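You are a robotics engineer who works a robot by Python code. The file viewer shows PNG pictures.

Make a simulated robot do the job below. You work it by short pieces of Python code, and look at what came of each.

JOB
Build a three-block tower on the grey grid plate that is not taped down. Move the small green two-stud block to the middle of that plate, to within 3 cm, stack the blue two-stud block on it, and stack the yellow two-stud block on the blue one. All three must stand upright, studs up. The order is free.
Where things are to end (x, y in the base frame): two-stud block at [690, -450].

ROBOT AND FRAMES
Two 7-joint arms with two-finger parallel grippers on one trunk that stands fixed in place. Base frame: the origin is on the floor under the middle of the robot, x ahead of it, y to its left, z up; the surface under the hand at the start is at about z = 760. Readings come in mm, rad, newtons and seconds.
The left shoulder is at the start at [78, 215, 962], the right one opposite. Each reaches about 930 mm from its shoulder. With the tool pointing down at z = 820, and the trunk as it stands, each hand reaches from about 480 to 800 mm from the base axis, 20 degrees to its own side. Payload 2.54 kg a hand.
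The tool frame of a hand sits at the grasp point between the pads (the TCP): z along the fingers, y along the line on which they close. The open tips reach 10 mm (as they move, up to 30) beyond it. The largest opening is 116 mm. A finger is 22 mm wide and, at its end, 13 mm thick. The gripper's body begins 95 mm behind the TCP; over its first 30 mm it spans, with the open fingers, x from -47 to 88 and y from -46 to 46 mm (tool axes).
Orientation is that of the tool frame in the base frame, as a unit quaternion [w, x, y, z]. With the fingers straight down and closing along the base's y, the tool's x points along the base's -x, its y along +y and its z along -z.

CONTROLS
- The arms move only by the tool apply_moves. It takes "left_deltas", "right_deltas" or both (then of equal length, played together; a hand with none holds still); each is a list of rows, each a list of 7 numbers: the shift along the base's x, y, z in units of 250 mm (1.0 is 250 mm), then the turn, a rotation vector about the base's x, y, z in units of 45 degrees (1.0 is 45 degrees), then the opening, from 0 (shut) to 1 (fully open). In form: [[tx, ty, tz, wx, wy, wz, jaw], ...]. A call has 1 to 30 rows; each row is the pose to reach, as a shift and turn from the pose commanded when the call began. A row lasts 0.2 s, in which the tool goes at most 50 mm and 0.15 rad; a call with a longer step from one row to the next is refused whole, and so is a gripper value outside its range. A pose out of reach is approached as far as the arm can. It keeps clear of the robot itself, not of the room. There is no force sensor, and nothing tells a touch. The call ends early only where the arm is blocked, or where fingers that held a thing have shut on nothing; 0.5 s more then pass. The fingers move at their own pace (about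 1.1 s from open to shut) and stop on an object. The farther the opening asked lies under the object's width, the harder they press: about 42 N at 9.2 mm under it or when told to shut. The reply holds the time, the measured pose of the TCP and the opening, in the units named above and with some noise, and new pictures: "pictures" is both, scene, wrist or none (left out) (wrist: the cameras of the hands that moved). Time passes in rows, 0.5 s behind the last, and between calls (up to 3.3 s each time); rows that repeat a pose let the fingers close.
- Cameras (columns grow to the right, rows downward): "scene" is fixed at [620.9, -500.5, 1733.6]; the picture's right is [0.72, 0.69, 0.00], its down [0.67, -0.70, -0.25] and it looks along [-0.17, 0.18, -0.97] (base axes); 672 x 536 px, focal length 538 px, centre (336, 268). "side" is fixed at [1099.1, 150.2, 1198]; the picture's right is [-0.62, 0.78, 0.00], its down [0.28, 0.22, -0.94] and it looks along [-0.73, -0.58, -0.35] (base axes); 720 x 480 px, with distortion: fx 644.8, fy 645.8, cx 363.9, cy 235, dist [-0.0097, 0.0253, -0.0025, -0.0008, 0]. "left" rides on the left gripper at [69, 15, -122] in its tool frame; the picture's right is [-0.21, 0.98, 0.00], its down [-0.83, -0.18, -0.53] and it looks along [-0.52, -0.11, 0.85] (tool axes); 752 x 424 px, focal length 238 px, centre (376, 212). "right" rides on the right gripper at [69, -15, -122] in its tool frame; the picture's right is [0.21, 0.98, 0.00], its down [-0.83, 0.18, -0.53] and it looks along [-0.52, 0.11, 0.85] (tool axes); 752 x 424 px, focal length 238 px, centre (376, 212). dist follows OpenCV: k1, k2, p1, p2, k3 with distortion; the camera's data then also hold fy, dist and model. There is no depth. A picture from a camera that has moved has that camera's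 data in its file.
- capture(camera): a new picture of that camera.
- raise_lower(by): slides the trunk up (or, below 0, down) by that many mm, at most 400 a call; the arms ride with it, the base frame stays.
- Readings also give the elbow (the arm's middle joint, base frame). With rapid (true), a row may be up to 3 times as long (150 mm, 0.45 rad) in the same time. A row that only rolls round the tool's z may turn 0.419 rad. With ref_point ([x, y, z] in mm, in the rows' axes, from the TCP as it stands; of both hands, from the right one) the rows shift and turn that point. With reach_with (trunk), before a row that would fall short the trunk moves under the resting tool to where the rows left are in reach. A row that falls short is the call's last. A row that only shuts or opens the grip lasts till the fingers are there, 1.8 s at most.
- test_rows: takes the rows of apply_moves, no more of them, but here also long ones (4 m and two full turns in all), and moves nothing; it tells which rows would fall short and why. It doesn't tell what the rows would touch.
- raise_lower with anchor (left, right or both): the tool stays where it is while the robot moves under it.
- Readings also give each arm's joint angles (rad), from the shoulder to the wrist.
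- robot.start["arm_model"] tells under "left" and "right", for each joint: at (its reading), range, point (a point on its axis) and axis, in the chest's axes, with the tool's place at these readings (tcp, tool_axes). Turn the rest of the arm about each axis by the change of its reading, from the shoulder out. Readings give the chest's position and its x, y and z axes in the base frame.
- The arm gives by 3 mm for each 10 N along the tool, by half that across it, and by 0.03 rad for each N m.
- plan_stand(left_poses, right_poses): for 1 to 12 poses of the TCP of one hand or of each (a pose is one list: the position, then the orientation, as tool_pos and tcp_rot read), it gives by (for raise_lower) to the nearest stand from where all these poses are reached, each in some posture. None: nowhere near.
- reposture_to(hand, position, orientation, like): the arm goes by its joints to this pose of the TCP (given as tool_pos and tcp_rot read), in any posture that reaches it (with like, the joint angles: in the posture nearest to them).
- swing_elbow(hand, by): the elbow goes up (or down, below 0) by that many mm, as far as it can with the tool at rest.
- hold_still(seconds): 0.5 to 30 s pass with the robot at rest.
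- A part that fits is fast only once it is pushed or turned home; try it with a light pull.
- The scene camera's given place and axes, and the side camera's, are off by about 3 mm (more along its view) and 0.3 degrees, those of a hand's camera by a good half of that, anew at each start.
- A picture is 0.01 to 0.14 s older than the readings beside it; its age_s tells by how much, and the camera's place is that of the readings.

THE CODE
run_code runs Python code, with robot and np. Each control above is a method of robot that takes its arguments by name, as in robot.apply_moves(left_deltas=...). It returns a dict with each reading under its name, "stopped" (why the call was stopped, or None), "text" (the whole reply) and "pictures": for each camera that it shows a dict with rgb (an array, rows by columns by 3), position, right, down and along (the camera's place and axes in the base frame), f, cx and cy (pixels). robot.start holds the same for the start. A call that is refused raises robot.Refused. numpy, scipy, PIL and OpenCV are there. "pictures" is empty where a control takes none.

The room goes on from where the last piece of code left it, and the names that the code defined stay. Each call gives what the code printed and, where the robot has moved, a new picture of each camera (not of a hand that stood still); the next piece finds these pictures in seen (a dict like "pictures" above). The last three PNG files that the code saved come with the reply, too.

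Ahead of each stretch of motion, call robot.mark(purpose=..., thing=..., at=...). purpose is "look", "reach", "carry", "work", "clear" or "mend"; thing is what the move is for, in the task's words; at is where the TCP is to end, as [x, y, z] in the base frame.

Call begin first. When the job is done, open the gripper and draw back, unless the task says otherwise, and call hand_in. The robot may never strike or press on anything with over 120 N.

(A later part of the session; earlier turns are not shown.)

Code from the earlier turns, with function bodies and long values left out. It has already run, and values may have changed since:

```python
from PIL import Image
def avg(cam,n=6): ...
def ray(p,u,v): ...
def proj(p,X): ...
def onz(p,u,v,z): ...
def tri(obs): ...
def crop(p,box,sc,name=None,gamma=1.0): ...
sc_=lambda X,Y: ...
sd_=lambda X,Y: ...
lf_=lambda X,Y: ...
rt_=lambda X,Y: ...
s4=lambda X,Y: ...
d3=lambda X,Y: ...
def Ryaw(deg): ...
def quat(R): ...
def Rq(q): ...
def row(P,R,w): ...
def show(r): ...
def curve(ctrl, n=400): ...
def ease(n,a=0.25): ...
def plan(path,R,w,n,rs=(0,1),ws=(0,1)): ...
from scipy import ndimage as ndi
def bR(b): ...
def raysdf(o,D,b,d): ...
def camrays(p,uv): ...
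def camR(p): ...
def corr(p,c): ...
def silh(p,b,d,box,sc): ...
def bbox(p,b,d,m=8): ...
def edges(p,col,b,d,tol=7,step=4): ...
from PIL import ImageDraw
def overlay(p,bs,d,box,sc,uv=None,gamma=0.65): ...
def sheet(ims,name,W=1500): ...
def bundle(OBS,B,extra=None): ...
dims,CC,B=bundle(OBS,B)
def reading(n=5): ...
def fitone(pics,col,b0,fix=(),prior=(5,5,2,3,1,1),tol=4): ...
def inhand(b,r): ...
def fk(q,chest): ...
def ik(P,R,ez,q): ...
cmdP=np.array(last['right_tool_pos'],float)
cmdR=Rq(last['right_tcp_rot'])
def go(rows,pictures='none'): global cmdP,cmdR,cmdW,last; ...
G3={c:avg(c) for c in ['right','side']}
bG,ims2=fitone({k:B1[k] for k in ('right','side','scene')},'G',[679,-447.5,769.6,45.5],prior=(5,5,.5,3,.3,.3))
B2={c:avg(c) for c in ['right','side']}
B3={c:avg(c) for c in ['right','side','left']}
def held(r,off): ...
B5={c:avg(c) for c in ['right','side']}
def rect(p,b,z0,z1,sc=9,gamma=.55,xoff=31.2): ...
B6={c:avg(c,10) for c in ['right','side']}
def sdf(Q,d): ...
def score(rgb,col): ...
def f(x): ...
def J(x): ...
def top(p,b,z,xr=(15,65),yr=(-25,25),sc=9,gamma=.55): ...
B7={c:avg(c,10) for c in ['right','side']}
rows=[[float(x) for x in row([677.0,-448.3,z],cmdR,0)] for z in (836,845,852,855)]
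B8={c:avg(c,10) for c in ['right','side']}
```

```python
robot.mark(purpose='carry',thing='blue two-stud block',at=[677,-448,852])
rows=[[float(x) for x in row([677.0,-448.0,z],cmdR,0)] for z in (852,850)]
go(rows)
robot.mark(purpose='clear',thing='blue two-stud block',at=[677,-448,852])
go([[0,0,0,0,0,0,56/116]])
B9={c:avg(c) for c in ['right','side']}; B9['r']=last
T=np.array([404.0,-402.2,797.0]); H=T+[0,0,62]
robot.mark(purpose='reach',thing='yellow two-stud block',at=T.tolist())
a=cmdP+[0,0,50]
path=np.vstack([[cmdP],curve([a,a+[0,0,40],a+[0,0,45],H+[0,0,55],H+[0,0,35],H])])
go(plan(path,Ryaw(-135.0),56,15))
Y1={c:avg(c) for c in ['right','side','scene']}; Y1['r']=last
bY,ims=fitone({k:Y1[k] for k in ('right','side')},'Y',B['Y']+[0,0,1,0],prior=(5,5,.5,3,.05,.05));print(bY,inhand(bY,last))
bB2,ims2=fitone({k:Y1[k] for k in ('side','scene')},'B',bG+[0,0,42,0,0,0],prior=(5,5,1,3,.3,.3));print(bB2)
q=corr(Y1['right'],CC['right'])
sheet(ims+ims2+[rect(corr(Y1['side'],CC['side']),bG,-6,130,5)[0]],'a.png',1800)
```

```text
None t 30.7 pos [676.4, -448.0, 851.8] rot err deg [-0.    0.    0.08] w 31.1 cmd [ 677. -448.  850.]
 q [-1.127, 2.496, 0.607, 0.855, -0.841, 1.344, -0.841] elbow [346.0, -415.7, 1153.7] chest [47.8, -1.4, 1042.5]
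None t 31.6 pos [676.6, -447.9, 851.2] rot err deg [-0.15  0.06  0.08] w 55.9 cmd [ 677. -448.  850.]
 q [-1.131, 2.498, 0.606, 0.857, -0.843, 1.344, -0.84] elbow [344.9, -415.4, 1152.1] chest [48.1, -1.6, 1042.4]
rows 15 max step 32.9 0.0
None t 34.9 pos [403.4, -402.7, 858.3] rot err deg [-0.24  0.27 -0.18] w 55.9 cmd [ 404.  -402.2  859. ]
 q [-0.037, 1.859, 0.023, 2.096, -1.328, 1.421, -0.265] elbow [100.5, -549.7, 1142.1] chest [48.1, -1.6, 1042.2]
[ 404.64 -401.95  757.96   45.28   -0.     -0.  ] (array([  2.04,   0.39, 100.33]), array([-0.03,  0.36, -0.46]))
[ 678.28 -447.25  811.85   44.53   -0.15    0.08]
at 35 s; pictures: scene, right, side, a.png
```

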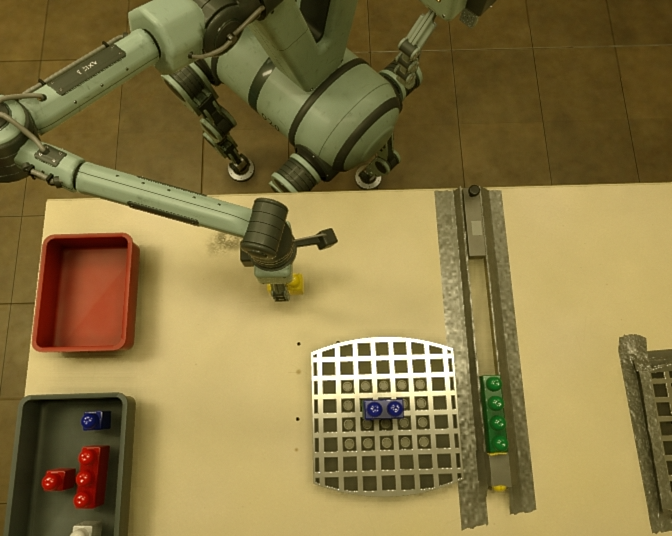

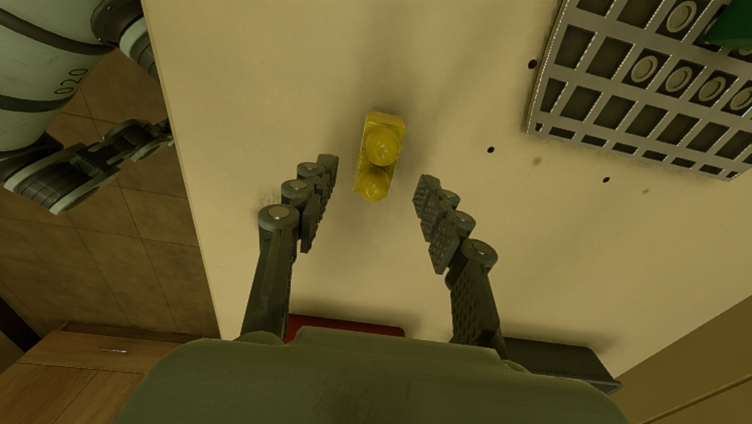

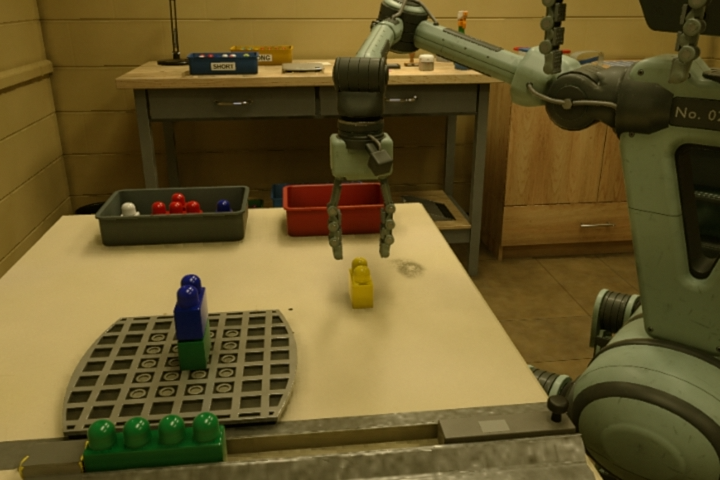

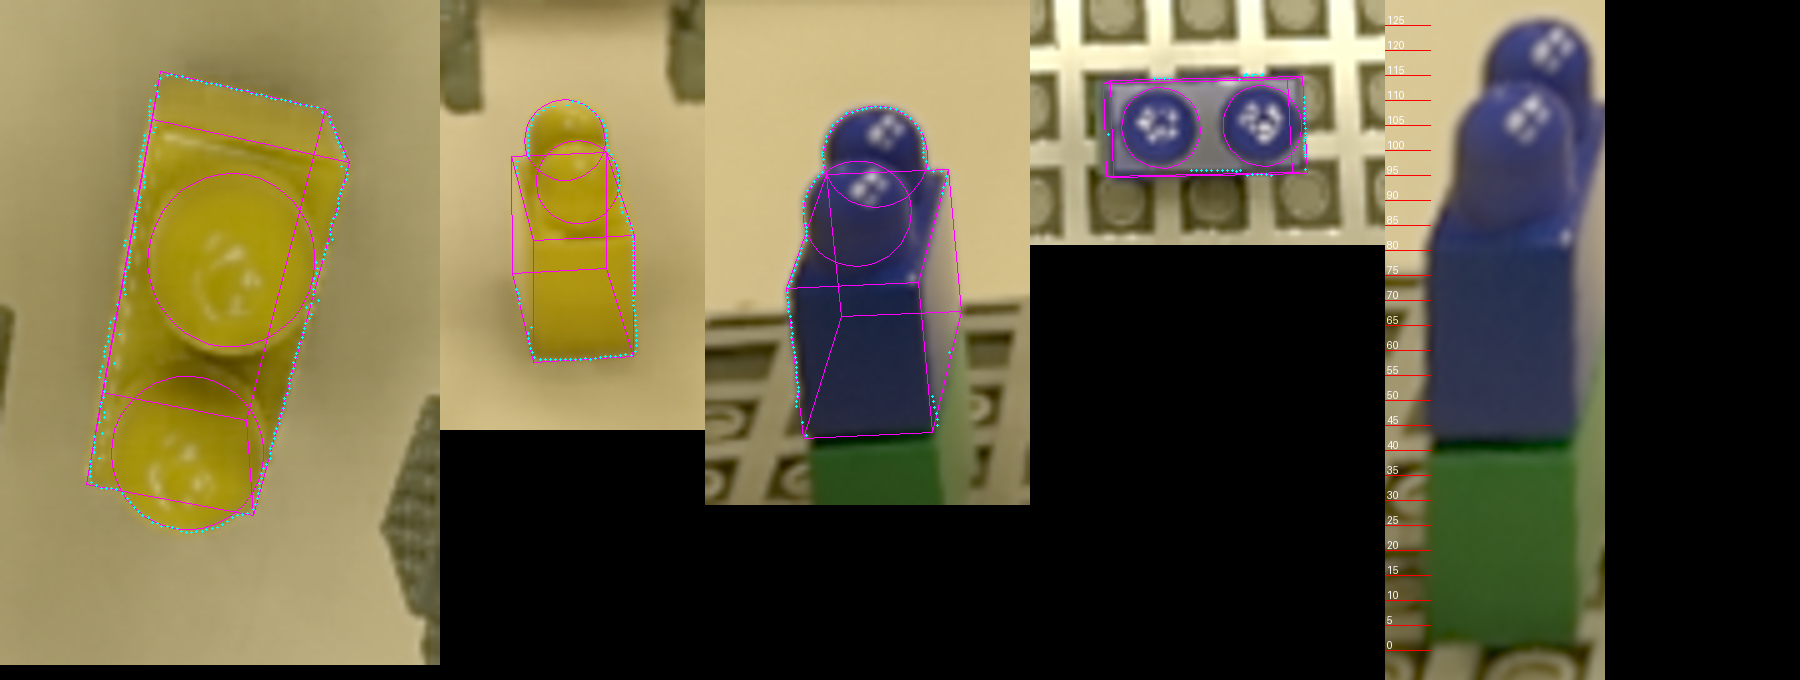

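```python
T=np.array([404.0,-401.8,797.5])
robot.mark(purpose='reach',thing='yellow two-stud block',at=T.tolist())
rows=plan(curve([cmdP,T+[0,0,40],T]),Ryaw(-134.9),56,5)
rows.append(rows[-1][:6]+[0.0])
go(rows)
Y2={c:avg(c) for c in ['right','side']}; Y2['r']=last
b,ims=fitone(Y2,'Y',bY,prior=(5,5,2,3,.3,.3));print(b,inhand(b,last))
box=(335,115,435,270)
i1=crop(B2['right'],box,5,None,.55);i2=crop(Y2['right'],box,5,None,.8)
sheet([i1,i2,Image.blend(i1,i2,.5)],'b.png')
```

```text
rows 5 max step 16.2 0.0
None t 37.4 pos [403.6, -402.3, 797.0] rot err deg [-0.18  0.42 -0.28] w 31.2 cmd [ 404.  -401.8  797.5]
 q [-0.192, 1.82, 0.016, 2.108, -1.449, 1.3, -0.236] elbow [114.2, -551.7, 1123.5] chest [48.1, -1.6, 1042.2]
[ 402.94 -401.52  757.47   44.54   -0.15    0.01] (array([ 0.38, -0.89, 39.53]), array([-0.32,  0.41,  0.27]))
at 37 s; pictures: scene, right, side, b.png
```

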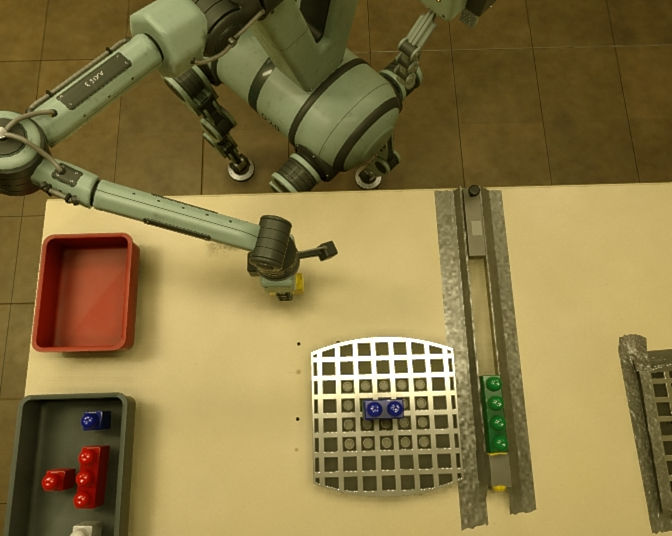

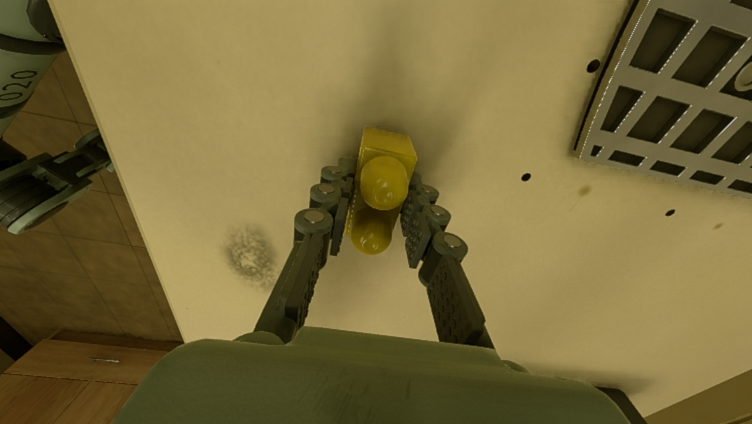

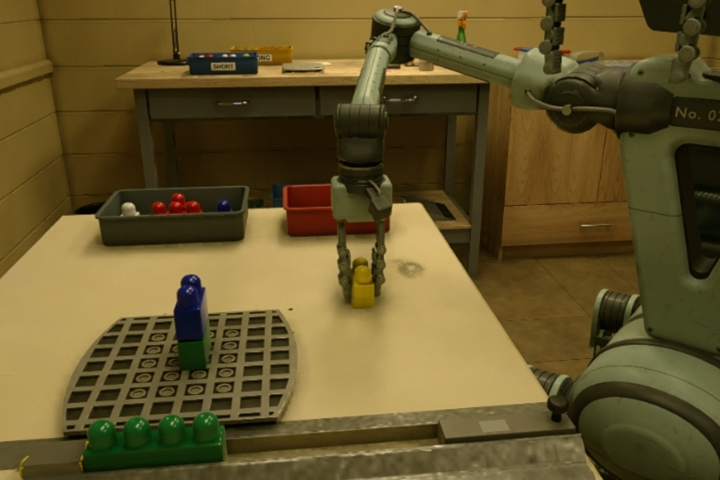

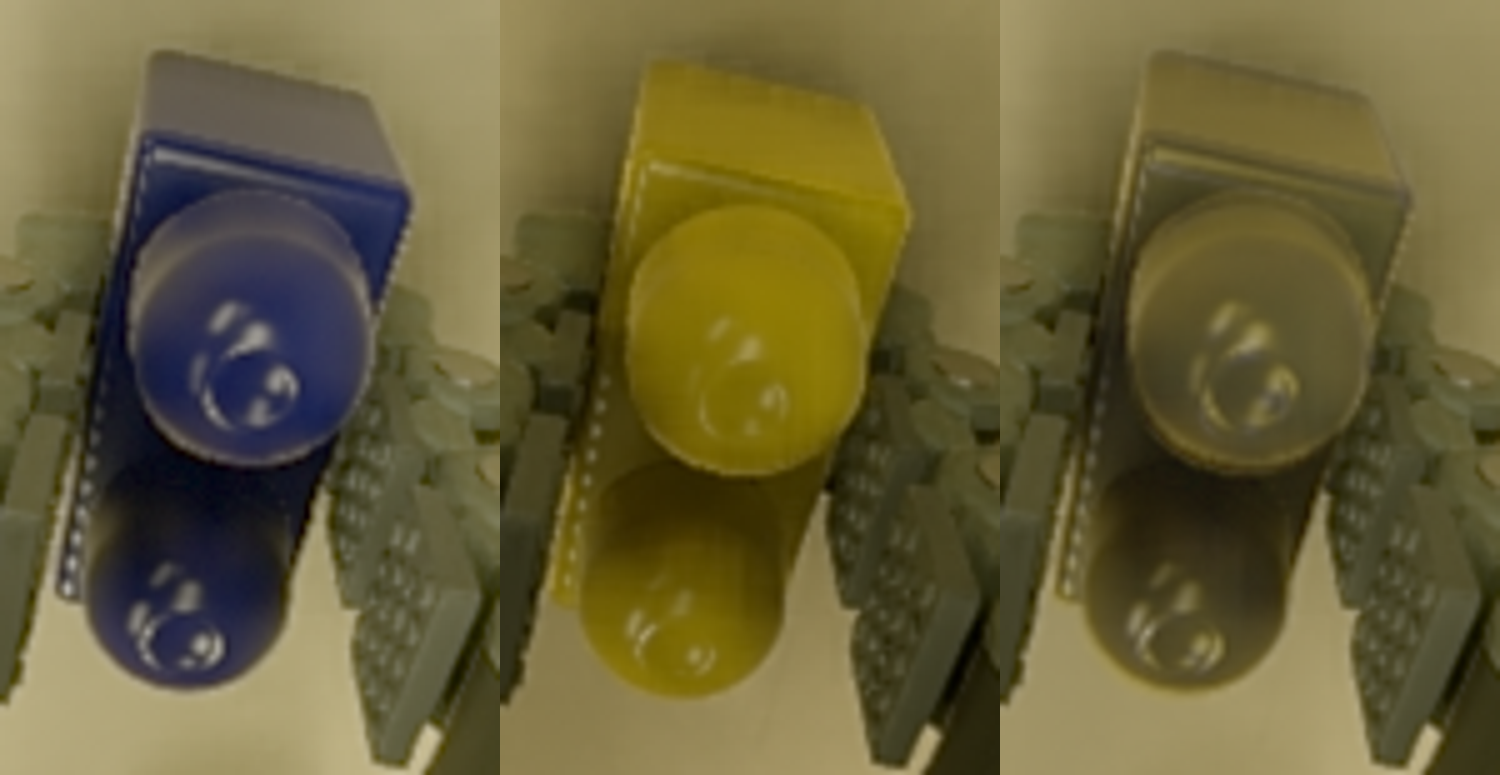

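```python
H=np.array([677.9,-447.2,922.0])
robot.mark(purpose='carry',thing='yellow two-stud block',at=[677.9,-447.2,893.5])
a=cmdP+[0,0,10]
path=np.vstack([[cmdP],curve([a,a+[0,0,90],H+[-150,25,32],H+[0,0,30],H])])
print(path[np.linalg.norm(path[:,:2]-H[:2],axis=1)<90][::30])
go(plan(path,Ryaw(-134.8),0,15))
Y3={c:avg(c) for c in ['right','side']}; Y3['r']=last
b0=held(last,[.8,.6,39.8]);print(b0)
b,ims=fitone({k:Y3[k] for k in ('right','side')},'Y',b0,prior=(5,5,2,3,.3,.3));print(b,inhand(b,last),bB2)
q=corr(Y3['right'],CC['right'])
sheet([rect(corr(Y3['side'],CC['side']),bG,-6,190,5)[0],top(q,bG,82,sc=9),top(q,bG,b0[2]-bG[2]+1,sc=9)],'a.png')
```

```text
[[ 589.52 -432.51  938.33]
 [ 617.69 -437.19  940.08]
 [ 642.24 -441.26  939.04]
 [ 661.55 -444.48  935.38]
 [ 674.   -446.55  929.31]]
rows 15 max step 31.5 0.0
None t 40.8 pos [677.7, -449.7, 923.0] rot err deg [-0.18  0.42 -0.38] w 31.2 cmd [ 677.9 -447.2  922. ]
 q [-1.047, 2.541, 0.59, 0.77, -0.808, 1.482, -0.869] elbow [341.2, -404.4, 1176.4] chest [48.1, -1.7, 1042.2]
[ 678.4  -449.68  883.19   44.82]
[ 678.77 -447.49  883.16   44.26    0.57    0.16] (array([ 2.61, -0.7 , 39.82]), array([0.4 , 0.27, 0.56])) [ 678.28 -447.25  811.85   44.53   -0.15    0.08]
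at 41 s; pictures: scene, right, side, a.png
```

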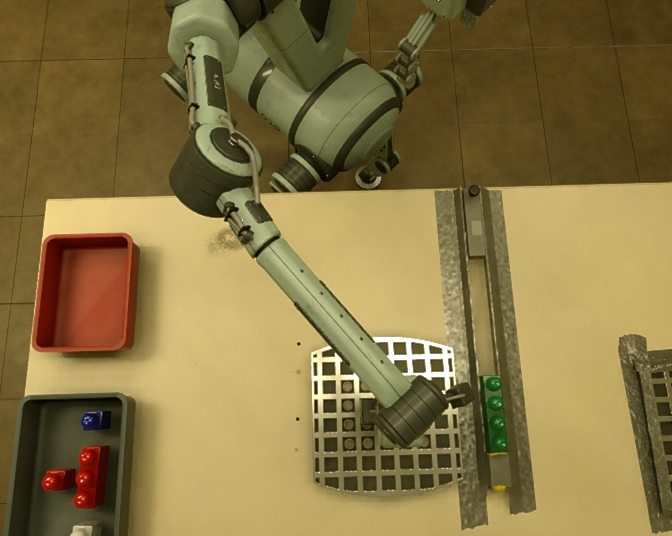

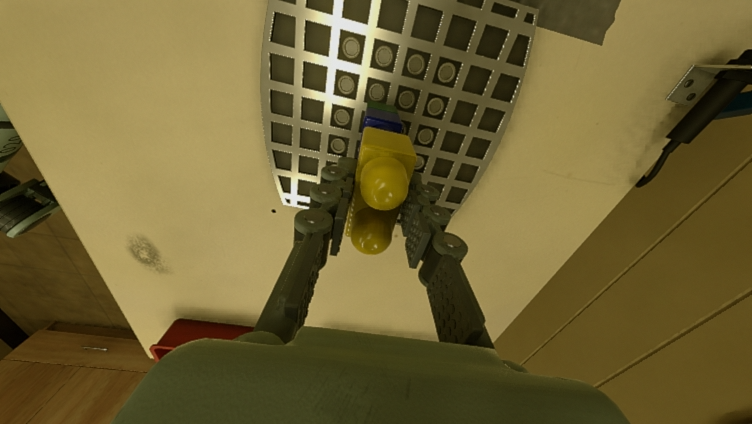

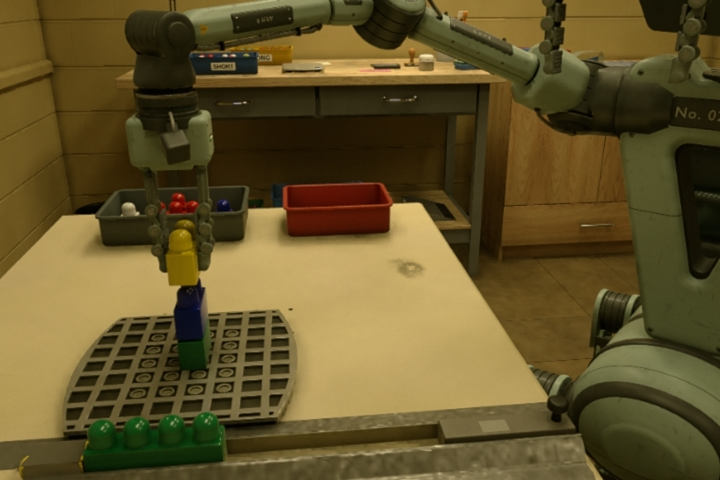

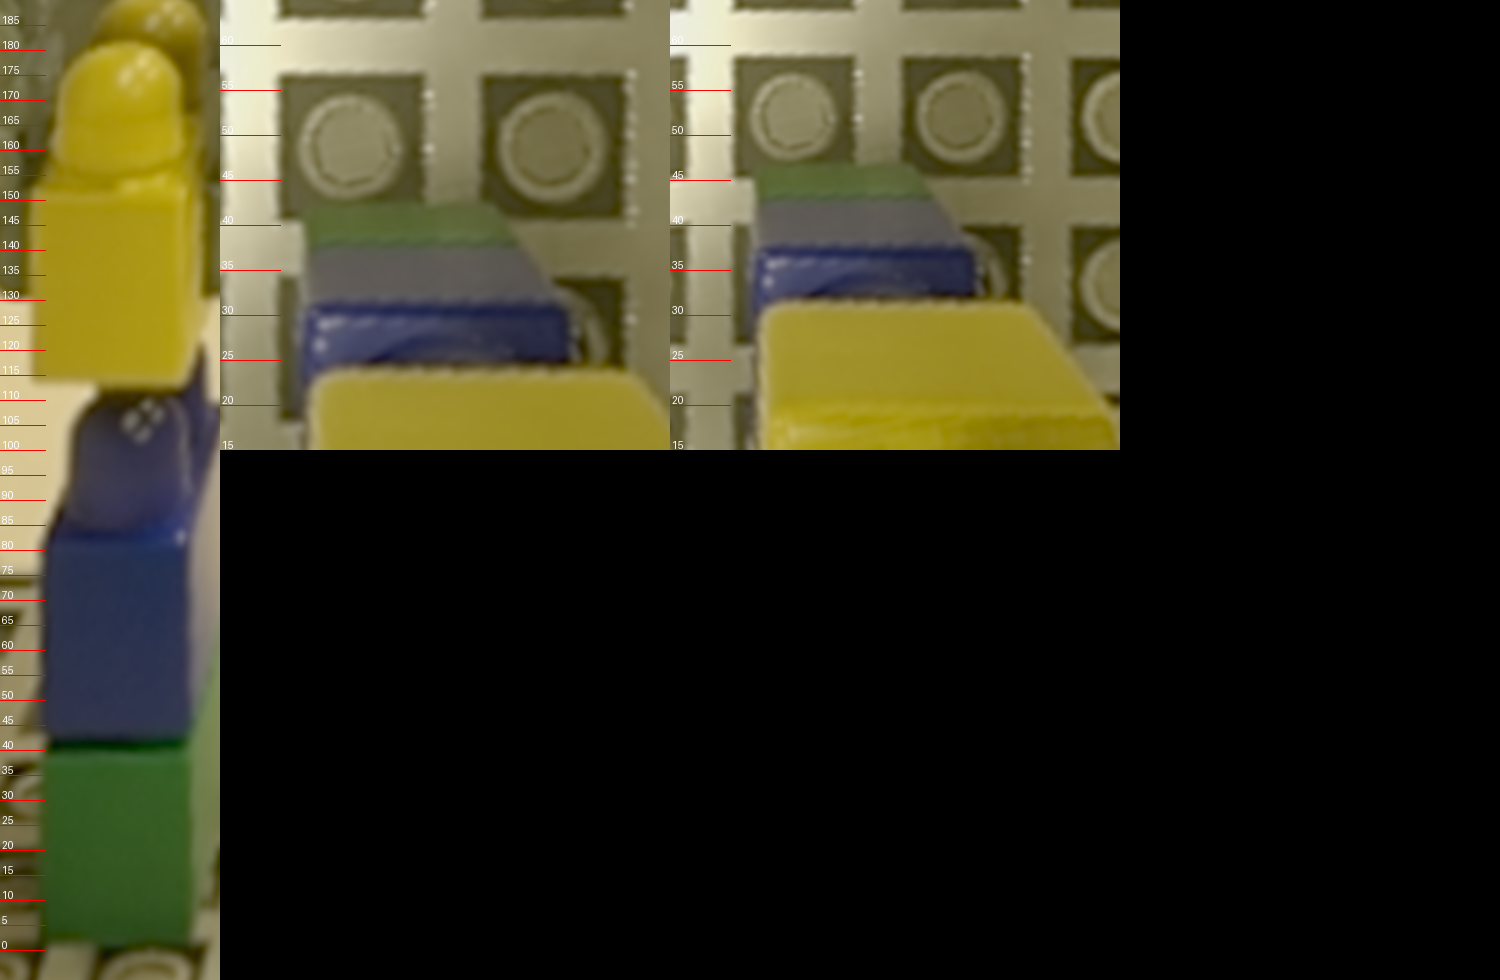

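```python
robot.mark(purpose='work',thing='yellow two-stud block',at=[676.9,-446.5,893.5])
rows=[[float(x) for x in row([676.9,-446.5,z],cmdR,0)] for z in (918,913,908,903,898,894,890,887,884.5)]
go(rows)
Y4={c:avg(c) for c in ['right','side']}; Y4['r']=last
q=corr(Y4['right'],CC['right'])
sheet([rect(corr(Y4['side'],CC['side']),bG,-6,170,6)[0],top(q,bG,83,sc=9)],'a.png')
```

```text
None t 42.8 pos [675.3, -446.9, 891.9] rot err deg [-0.66  0.1  -0.07] w 31.2 cmd [ 676.9 -446.5  884.5]
 q [-1.066, 2.52, 0.576, 0.833, -0.817, 1.405, -0.85] elbow [341.3, -410.1, 1167.9] chest [46.8, 0.5, 1042.2]
at 43 s; pictures: scene, right, side, a.png
```

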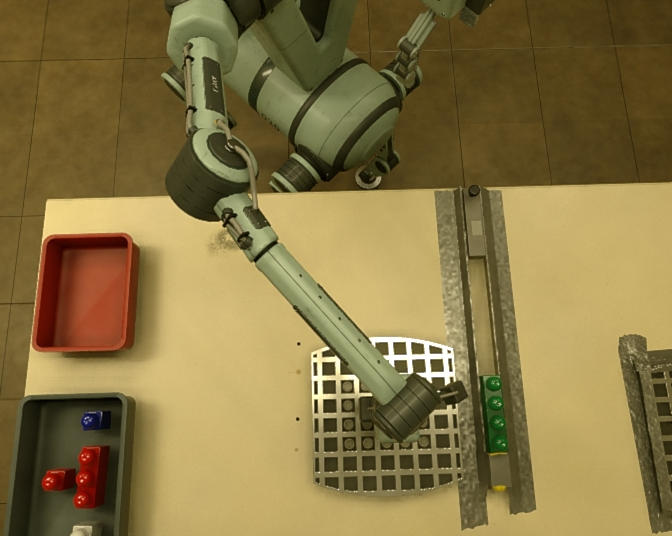

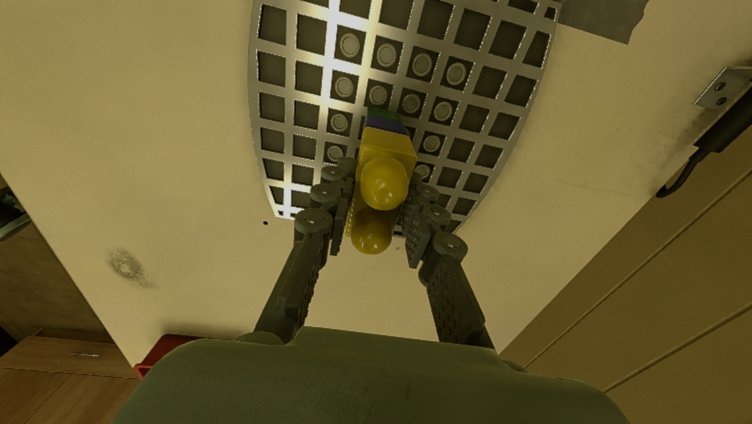

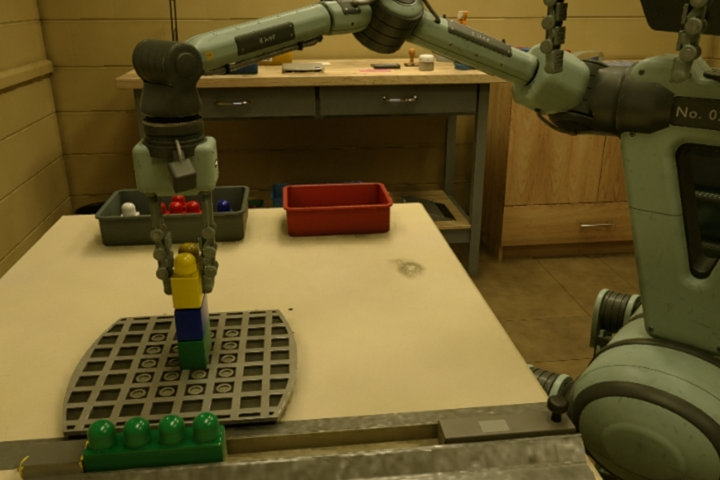

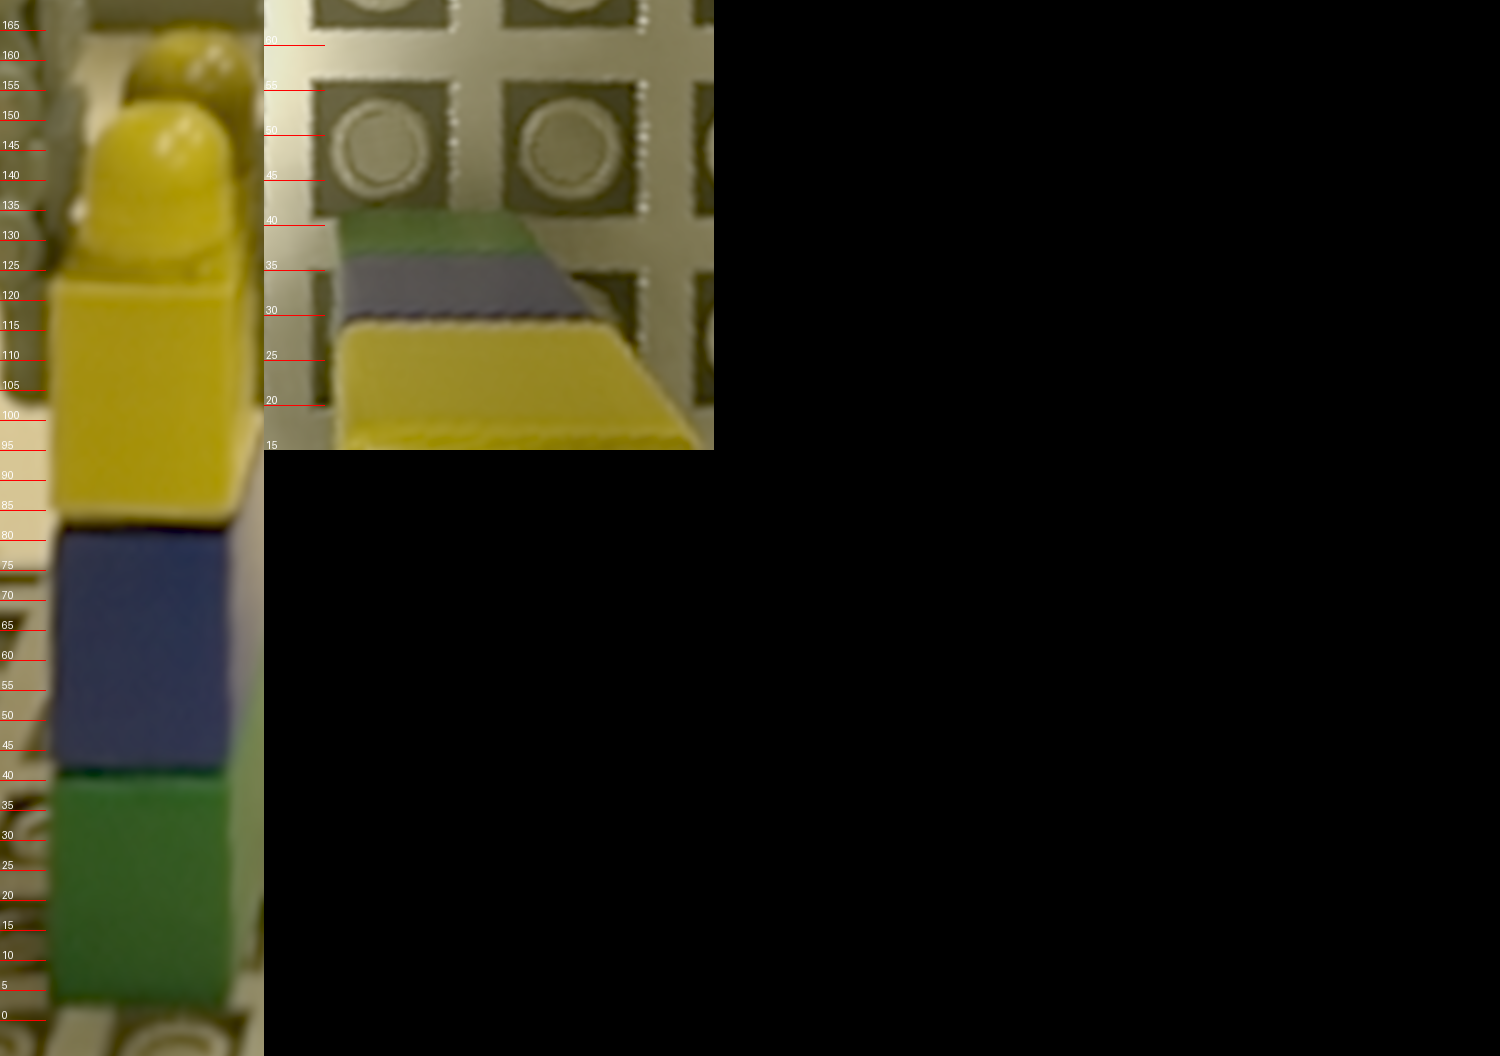

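```python
robot.mark(purpose='work',thing='yellow two-stud block',at=[676,-447,896])
rows=[[float(x) for x in row([676.2,-446.3,z],cmdR,0)] for z in (889,893,896)]
go(rows)
Y5={c:avg(c,10) for c in ['right','side']}; Y5['r']=last
q=corr(Y5['right'],CC['right'])
sheet([rect(corr(p['side'],CC['side']),bG,-6,170,6)[0] for p in (Y3,Y4,Y5)]+[top(q,bG,83,sc=9)],'a.png')
```

```text
None t 43.7 pos [675.3, -446.9, 896.2] rot err deg [-0.3   0.12  0.08] w 31.2 cmd [ 676.2 -446.3  896. ]
 q [-1.056, 2.52, 0.574, 0.84, -0.815, 1.414, -0.85] elbow [339.1, -407.9, 1168.6] chest [48.1, -0.2, 1042.6]
at 44 s; pictures: scene, right, side, a.png
```

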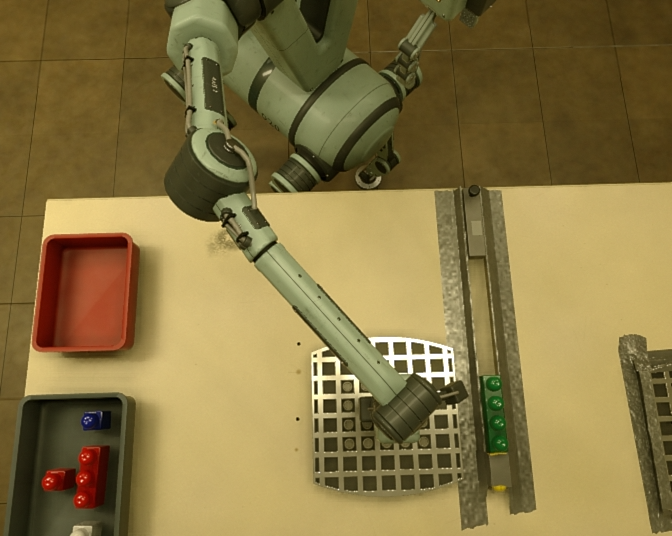

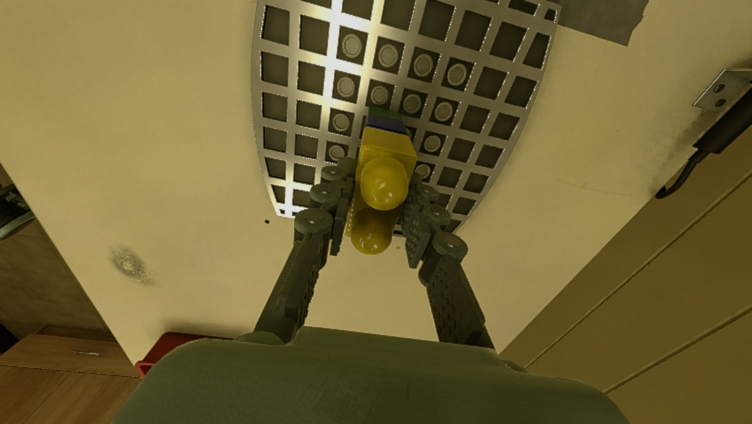

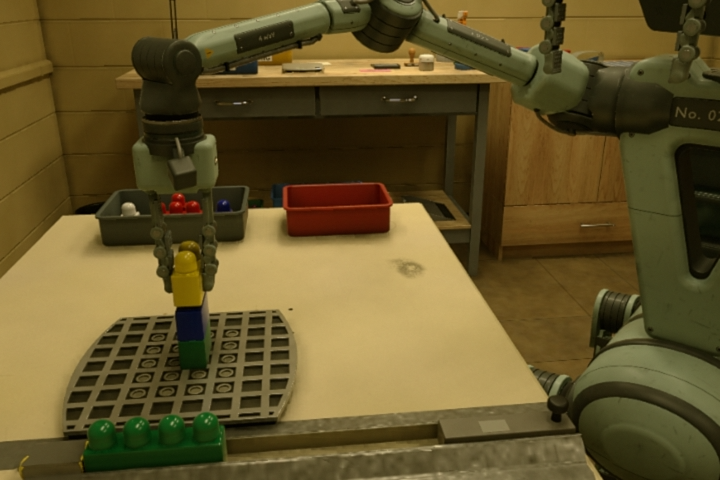

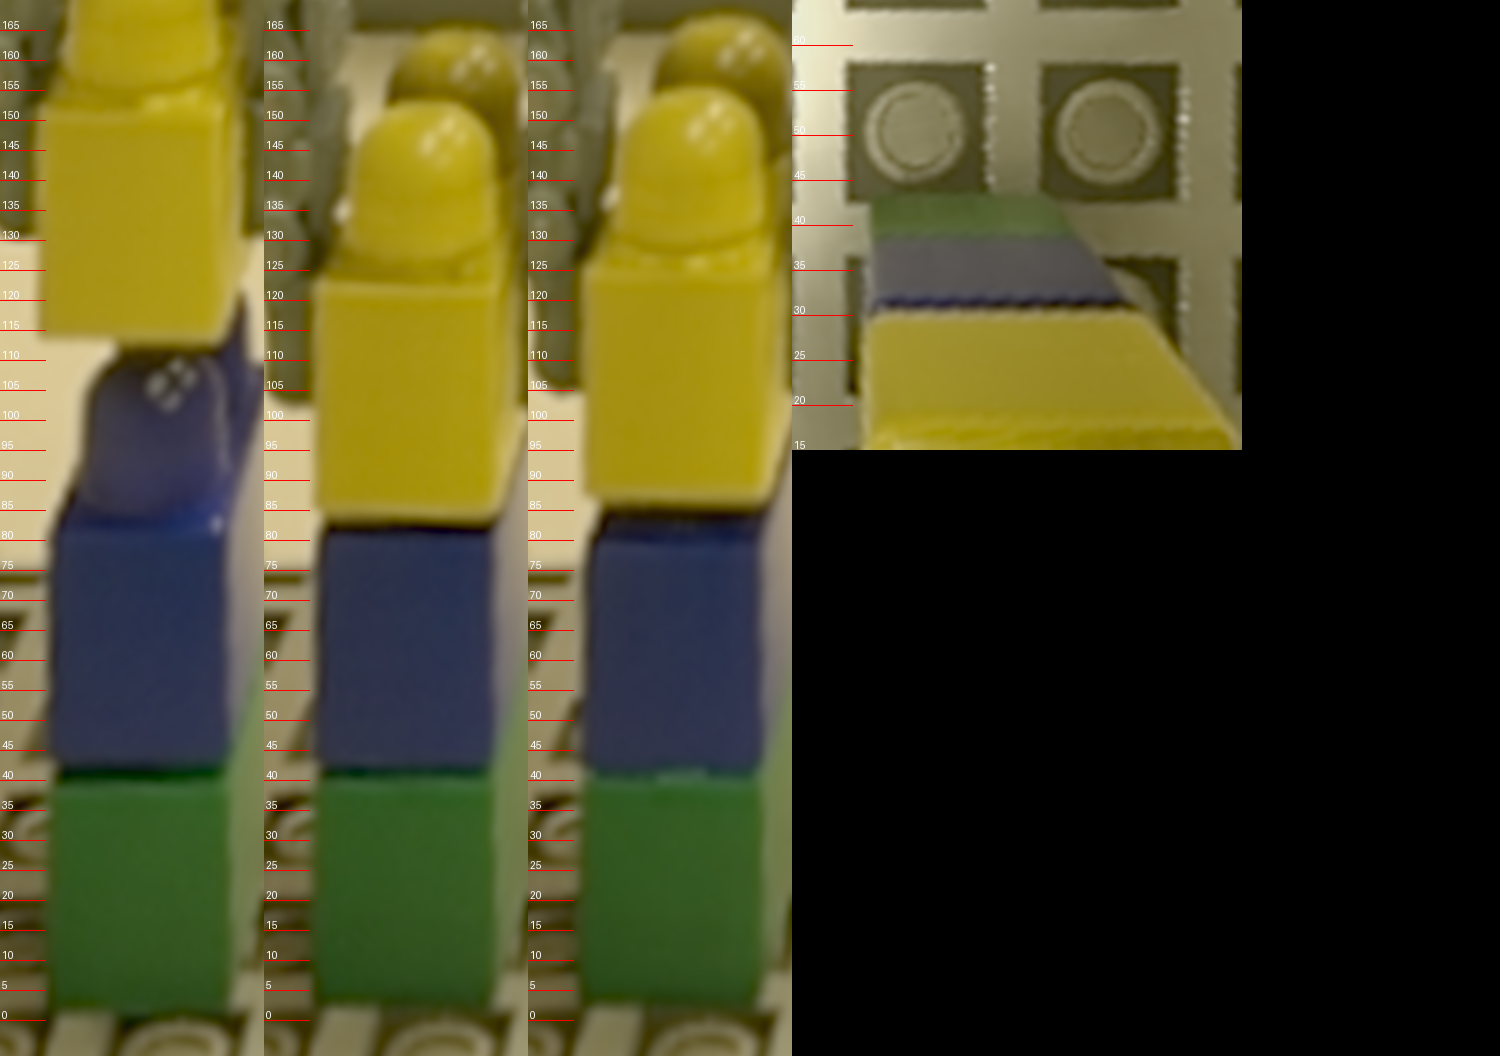

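```python
sheet([crop(p['side'],(160,235,225,380),6,None,.5) for p in (Y1,Y4,Y5)],'b.png')
robot.mark(purpose='work',thing='yellow two-stud block',at=[676,-447,890])
rows=[[float(x) for x in row([676.6,-446.6,z],cmdR,0)] for z in (894,892,890,888,885,882)]
go(rows)
Y6={c:avg(c,10) for c in ['right','side']}; Y6['r']=last
q=corr(Y6['right'],CC['right'])
sheet([rect(corr(p['side'],CC['side']),bG,-6,170,6)[0] for p in (Y4,Y5,Y6)]+[top(q,bG,81,sc=9)],'a.png')
```

```text
None t 45.2 pos [675.0, -445.9, 891.1] rot err deg [-0.53 -0.22  0.08] w 31.2 cmd [ 676.6 -446.6  882. ]
 q [-1.072, 2.506, 0.607, 0.845, -0.848, 1.407, -0.838] elbow [338.6, -415.2, 1165.3] chest [46.3, -0.1, 1042.1]
at 45 s; pictures: scene, right, side, b.png, a.png
```

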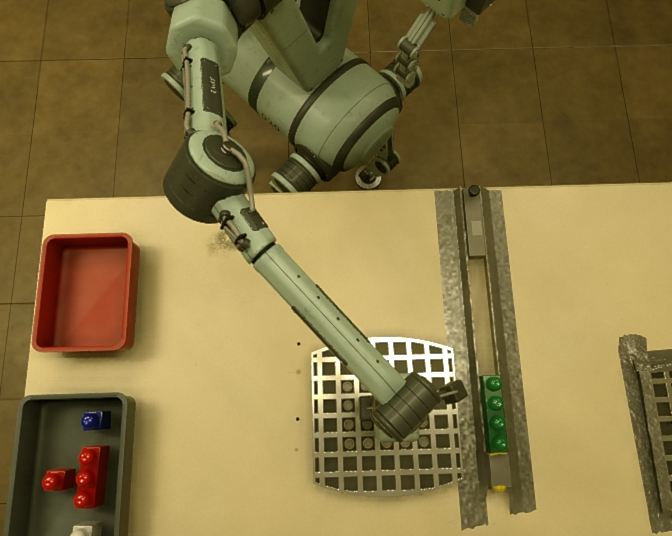

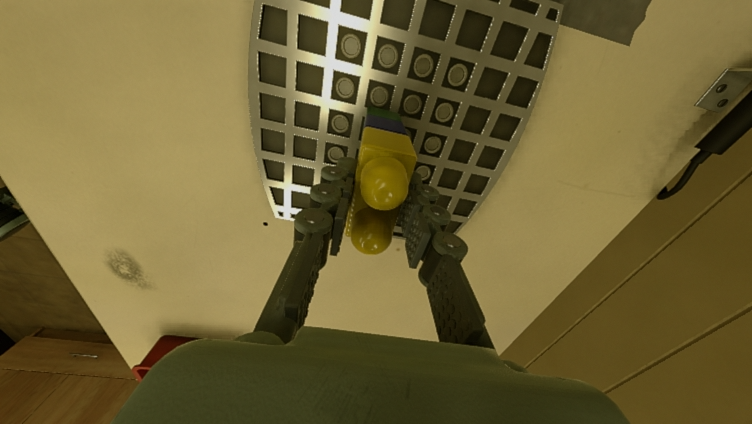

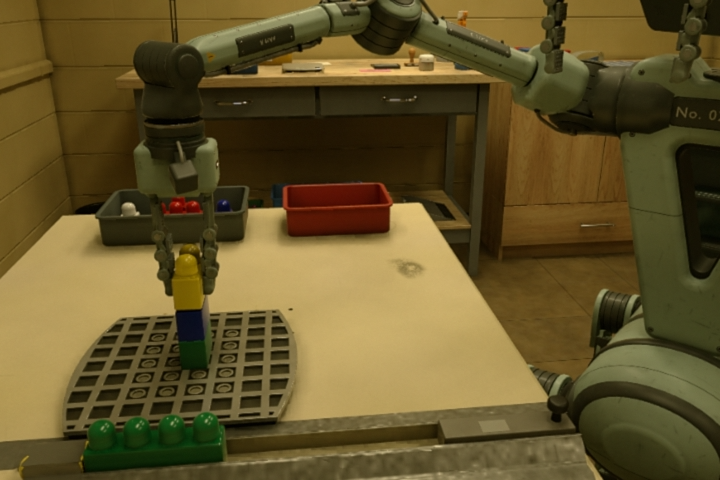

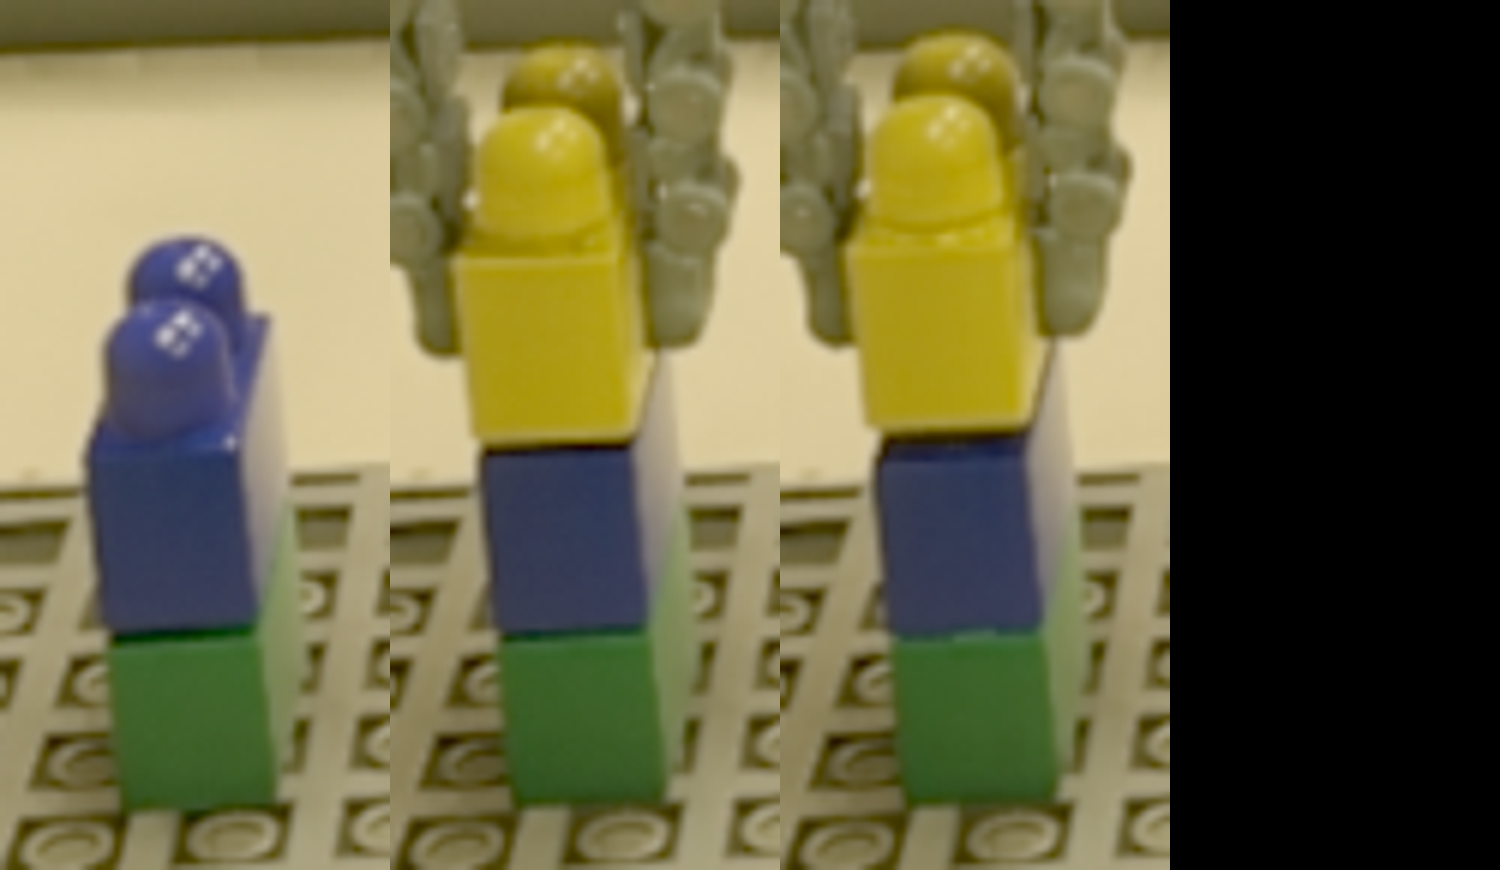

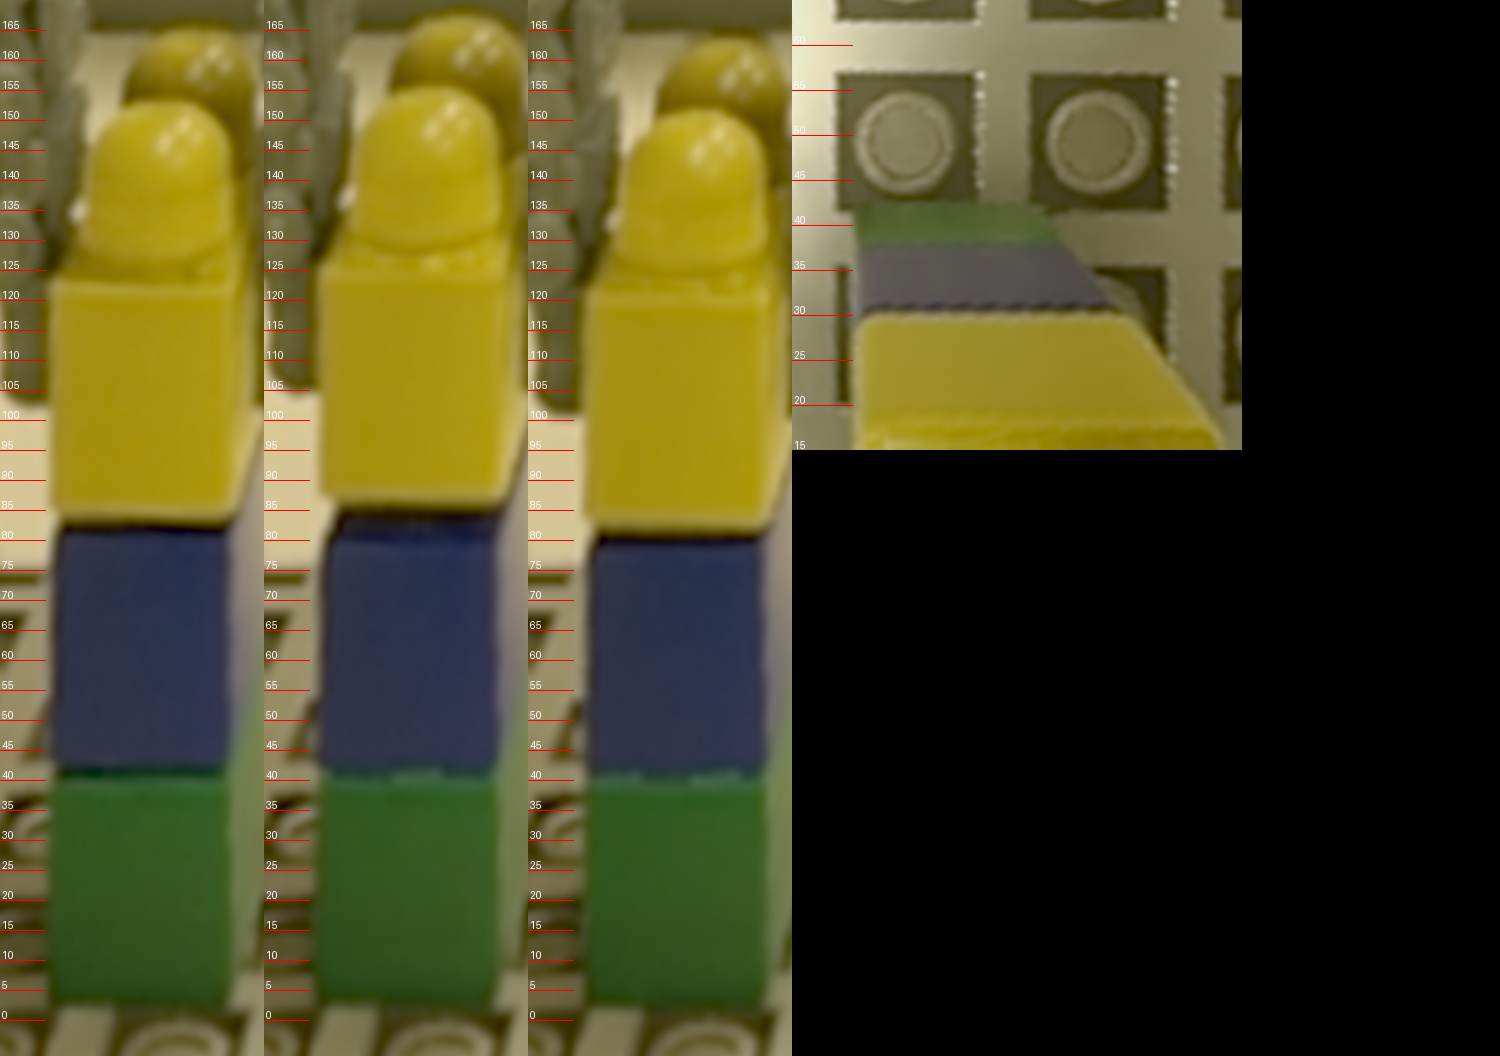

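```python
Y6['side']=avg('side',16)
prs=[rect(corr(p['side'],CC['side']),bG,-6,170,6)[1:] for p in (Y3,Y4,Y5,Y6)]
zs=prs[0][0]
for i in range(0,len(zs),3):
    z=zs[i]
    if 38<z<44 or 77<z<88 or -1<z<4: print(round(z,1),*[p[1][i].round().astype(int) for p in prs])
for p in (Y4,Y5,Y6):
    print(fitone({'side':p['side']},'Y',[677,-447,851,44.7],prior=(1,1,3,1,.3,.3))[0])
sheet([crop(p['side'],(165,275,220,350),9,None,.8) for p in (Y4,Y5,Y6)],'b.png')
```

```text
87.5 [15 14 28] [117  92   2] [105  85  16] [117  92   1]
87.0 [15 14 27] [116  92   3] [90 72 11] [117  92   1]
86.5 [14 13 26] [117  93   6] [70 55  4] [117  92   1]
86.0 [13 12 25] [118  94  11] [50 37  0] [117  92   2]
85.5 [12 12 25] [116  94  17] [32 22 -1] [117  92   3]
85.0 [11 11 25] [109  89  18] [19 11  0] [117  93   6]
84.5 [ 9 10 25] [93 75 14] [11  5  0] [116  93  10]
84.0 [ 7  8 25] [72 57  7] [8 4 0] [114  92  13]
83.5 [ 6  7 25] [49 37  1] [7 4 1] [106  86  14]
83.0 [ 5  7 26] [29 20 -1] [7 5 4] [94 76 12]
82.5 [ 5  8 27] [14  8 -1] [7 6 8] [77 61  8]
82.0 [ 6  9 29] [5 2 1] [ 6  6 11] [57 44  4]
81.5 [ 7 11 31] [3 2 4] [ 6  5 13] [38 28  1]
81.0 [ 8 12 33] [ 5  5 10] [ 5  5 14] [22 15 -1]
80.5 [ 9 13 33] [ 8  9 17] [ 4  5 16] [10  6 -1]
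80.0 [ 9 13 33] [10 12 23] [ 5  7 20] [4 2 1]
79.5 [ 9 13 32] [11 13 27] [ 7  9 24] [3 2 7]
79.0 [ 9 13 31] [11 14 28] [10 13 28] [ 6  6 14]
78.5 [ 8 13 30] [11 14 28] [12 15 31] [ 9 10 22]
78.0 [ 8 13 30] [11 13 28] [12 15 32] [10 13 27]
77.5 [ 8 13 29] [10 13 27] [11 15 31] [11 14 29]
77.0 [ 8 13 29] [10 13 27] [11 14 30] [10 14 29]
43.5 [10 13 19] [12 15 24] [11 15 25] [11 14 26]
43.0 [ 7 10 14] [10 14 20] [10 15 23] [10 14 24]
42.5 [4 8 9] [ 7 13 15] [ 9 17 21] [10 15 22]
42.0 [2 7 5] [ 3 12  9] [10 20 20] [ 9 17 20]
41.5 [0 7 1] [ 2 12  6] [11 24 19] [10 20 19]
41.0 [-1  8 -1] [ 2 17  5] [13 30 19] [12 25 19]
40.5 [ 0 13 -1] [ 6 23  6] [15 35 18] [14 30 19]
40.0 [ 3 20  2] [10 31  9] [17 39 18] [16 36 18]
39.5 [ 8 28  6] [14 38 12] [17 42 16] [17 40 18]
39.0 [13 36 10] [16 41 13] [16 42 13] [17 42 16]
38.5 [17 42 13] [15 42 11] [14 41 10] [16 42 13]
38.0 [17 44 12] [14 41  9] [13 40  8] [14 41 10]
3.5 [10 27  3] [10 21  1] [11 21  1] [10 22  2]
3.0 [11 26  3] [13 21  2] [14 22  2] [11 21  1]
2.5 [12 26  4] [17 23  4] [18 24  4] [14 22  2]
2.0 [14 25  4] [22 26  6] [23 26  7] [19 24  4]
1.5 [15 24  4] [27 29  9] [28 29  9] [24 27  7]
1.0 [17 23  5] [32 31 11] [32 31 11] [29 30 10]
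0.5 [19 23  5] [35 33 12] [34 32 12] [33 33 12]
0.0 [23 24  7] [38 34 13] [37 34 12] [37 34 13]
-0.5 [28 28 10] [40 36 14] [40 36 14] [40 36 14]
-1.0 [34 32 13] [44 39 16] [43 39 16] [43 39 16]
[ 677.37 -447.24  852.75   44.35   -0.04   -0.  ]
[ 676.76 -446.74  855.19   44.62   -0.02   -0.  ]
[ 676.67 -446.71  851.04   44.44   -0.06   -0.04]
at 45 s; pictures: b.png
```

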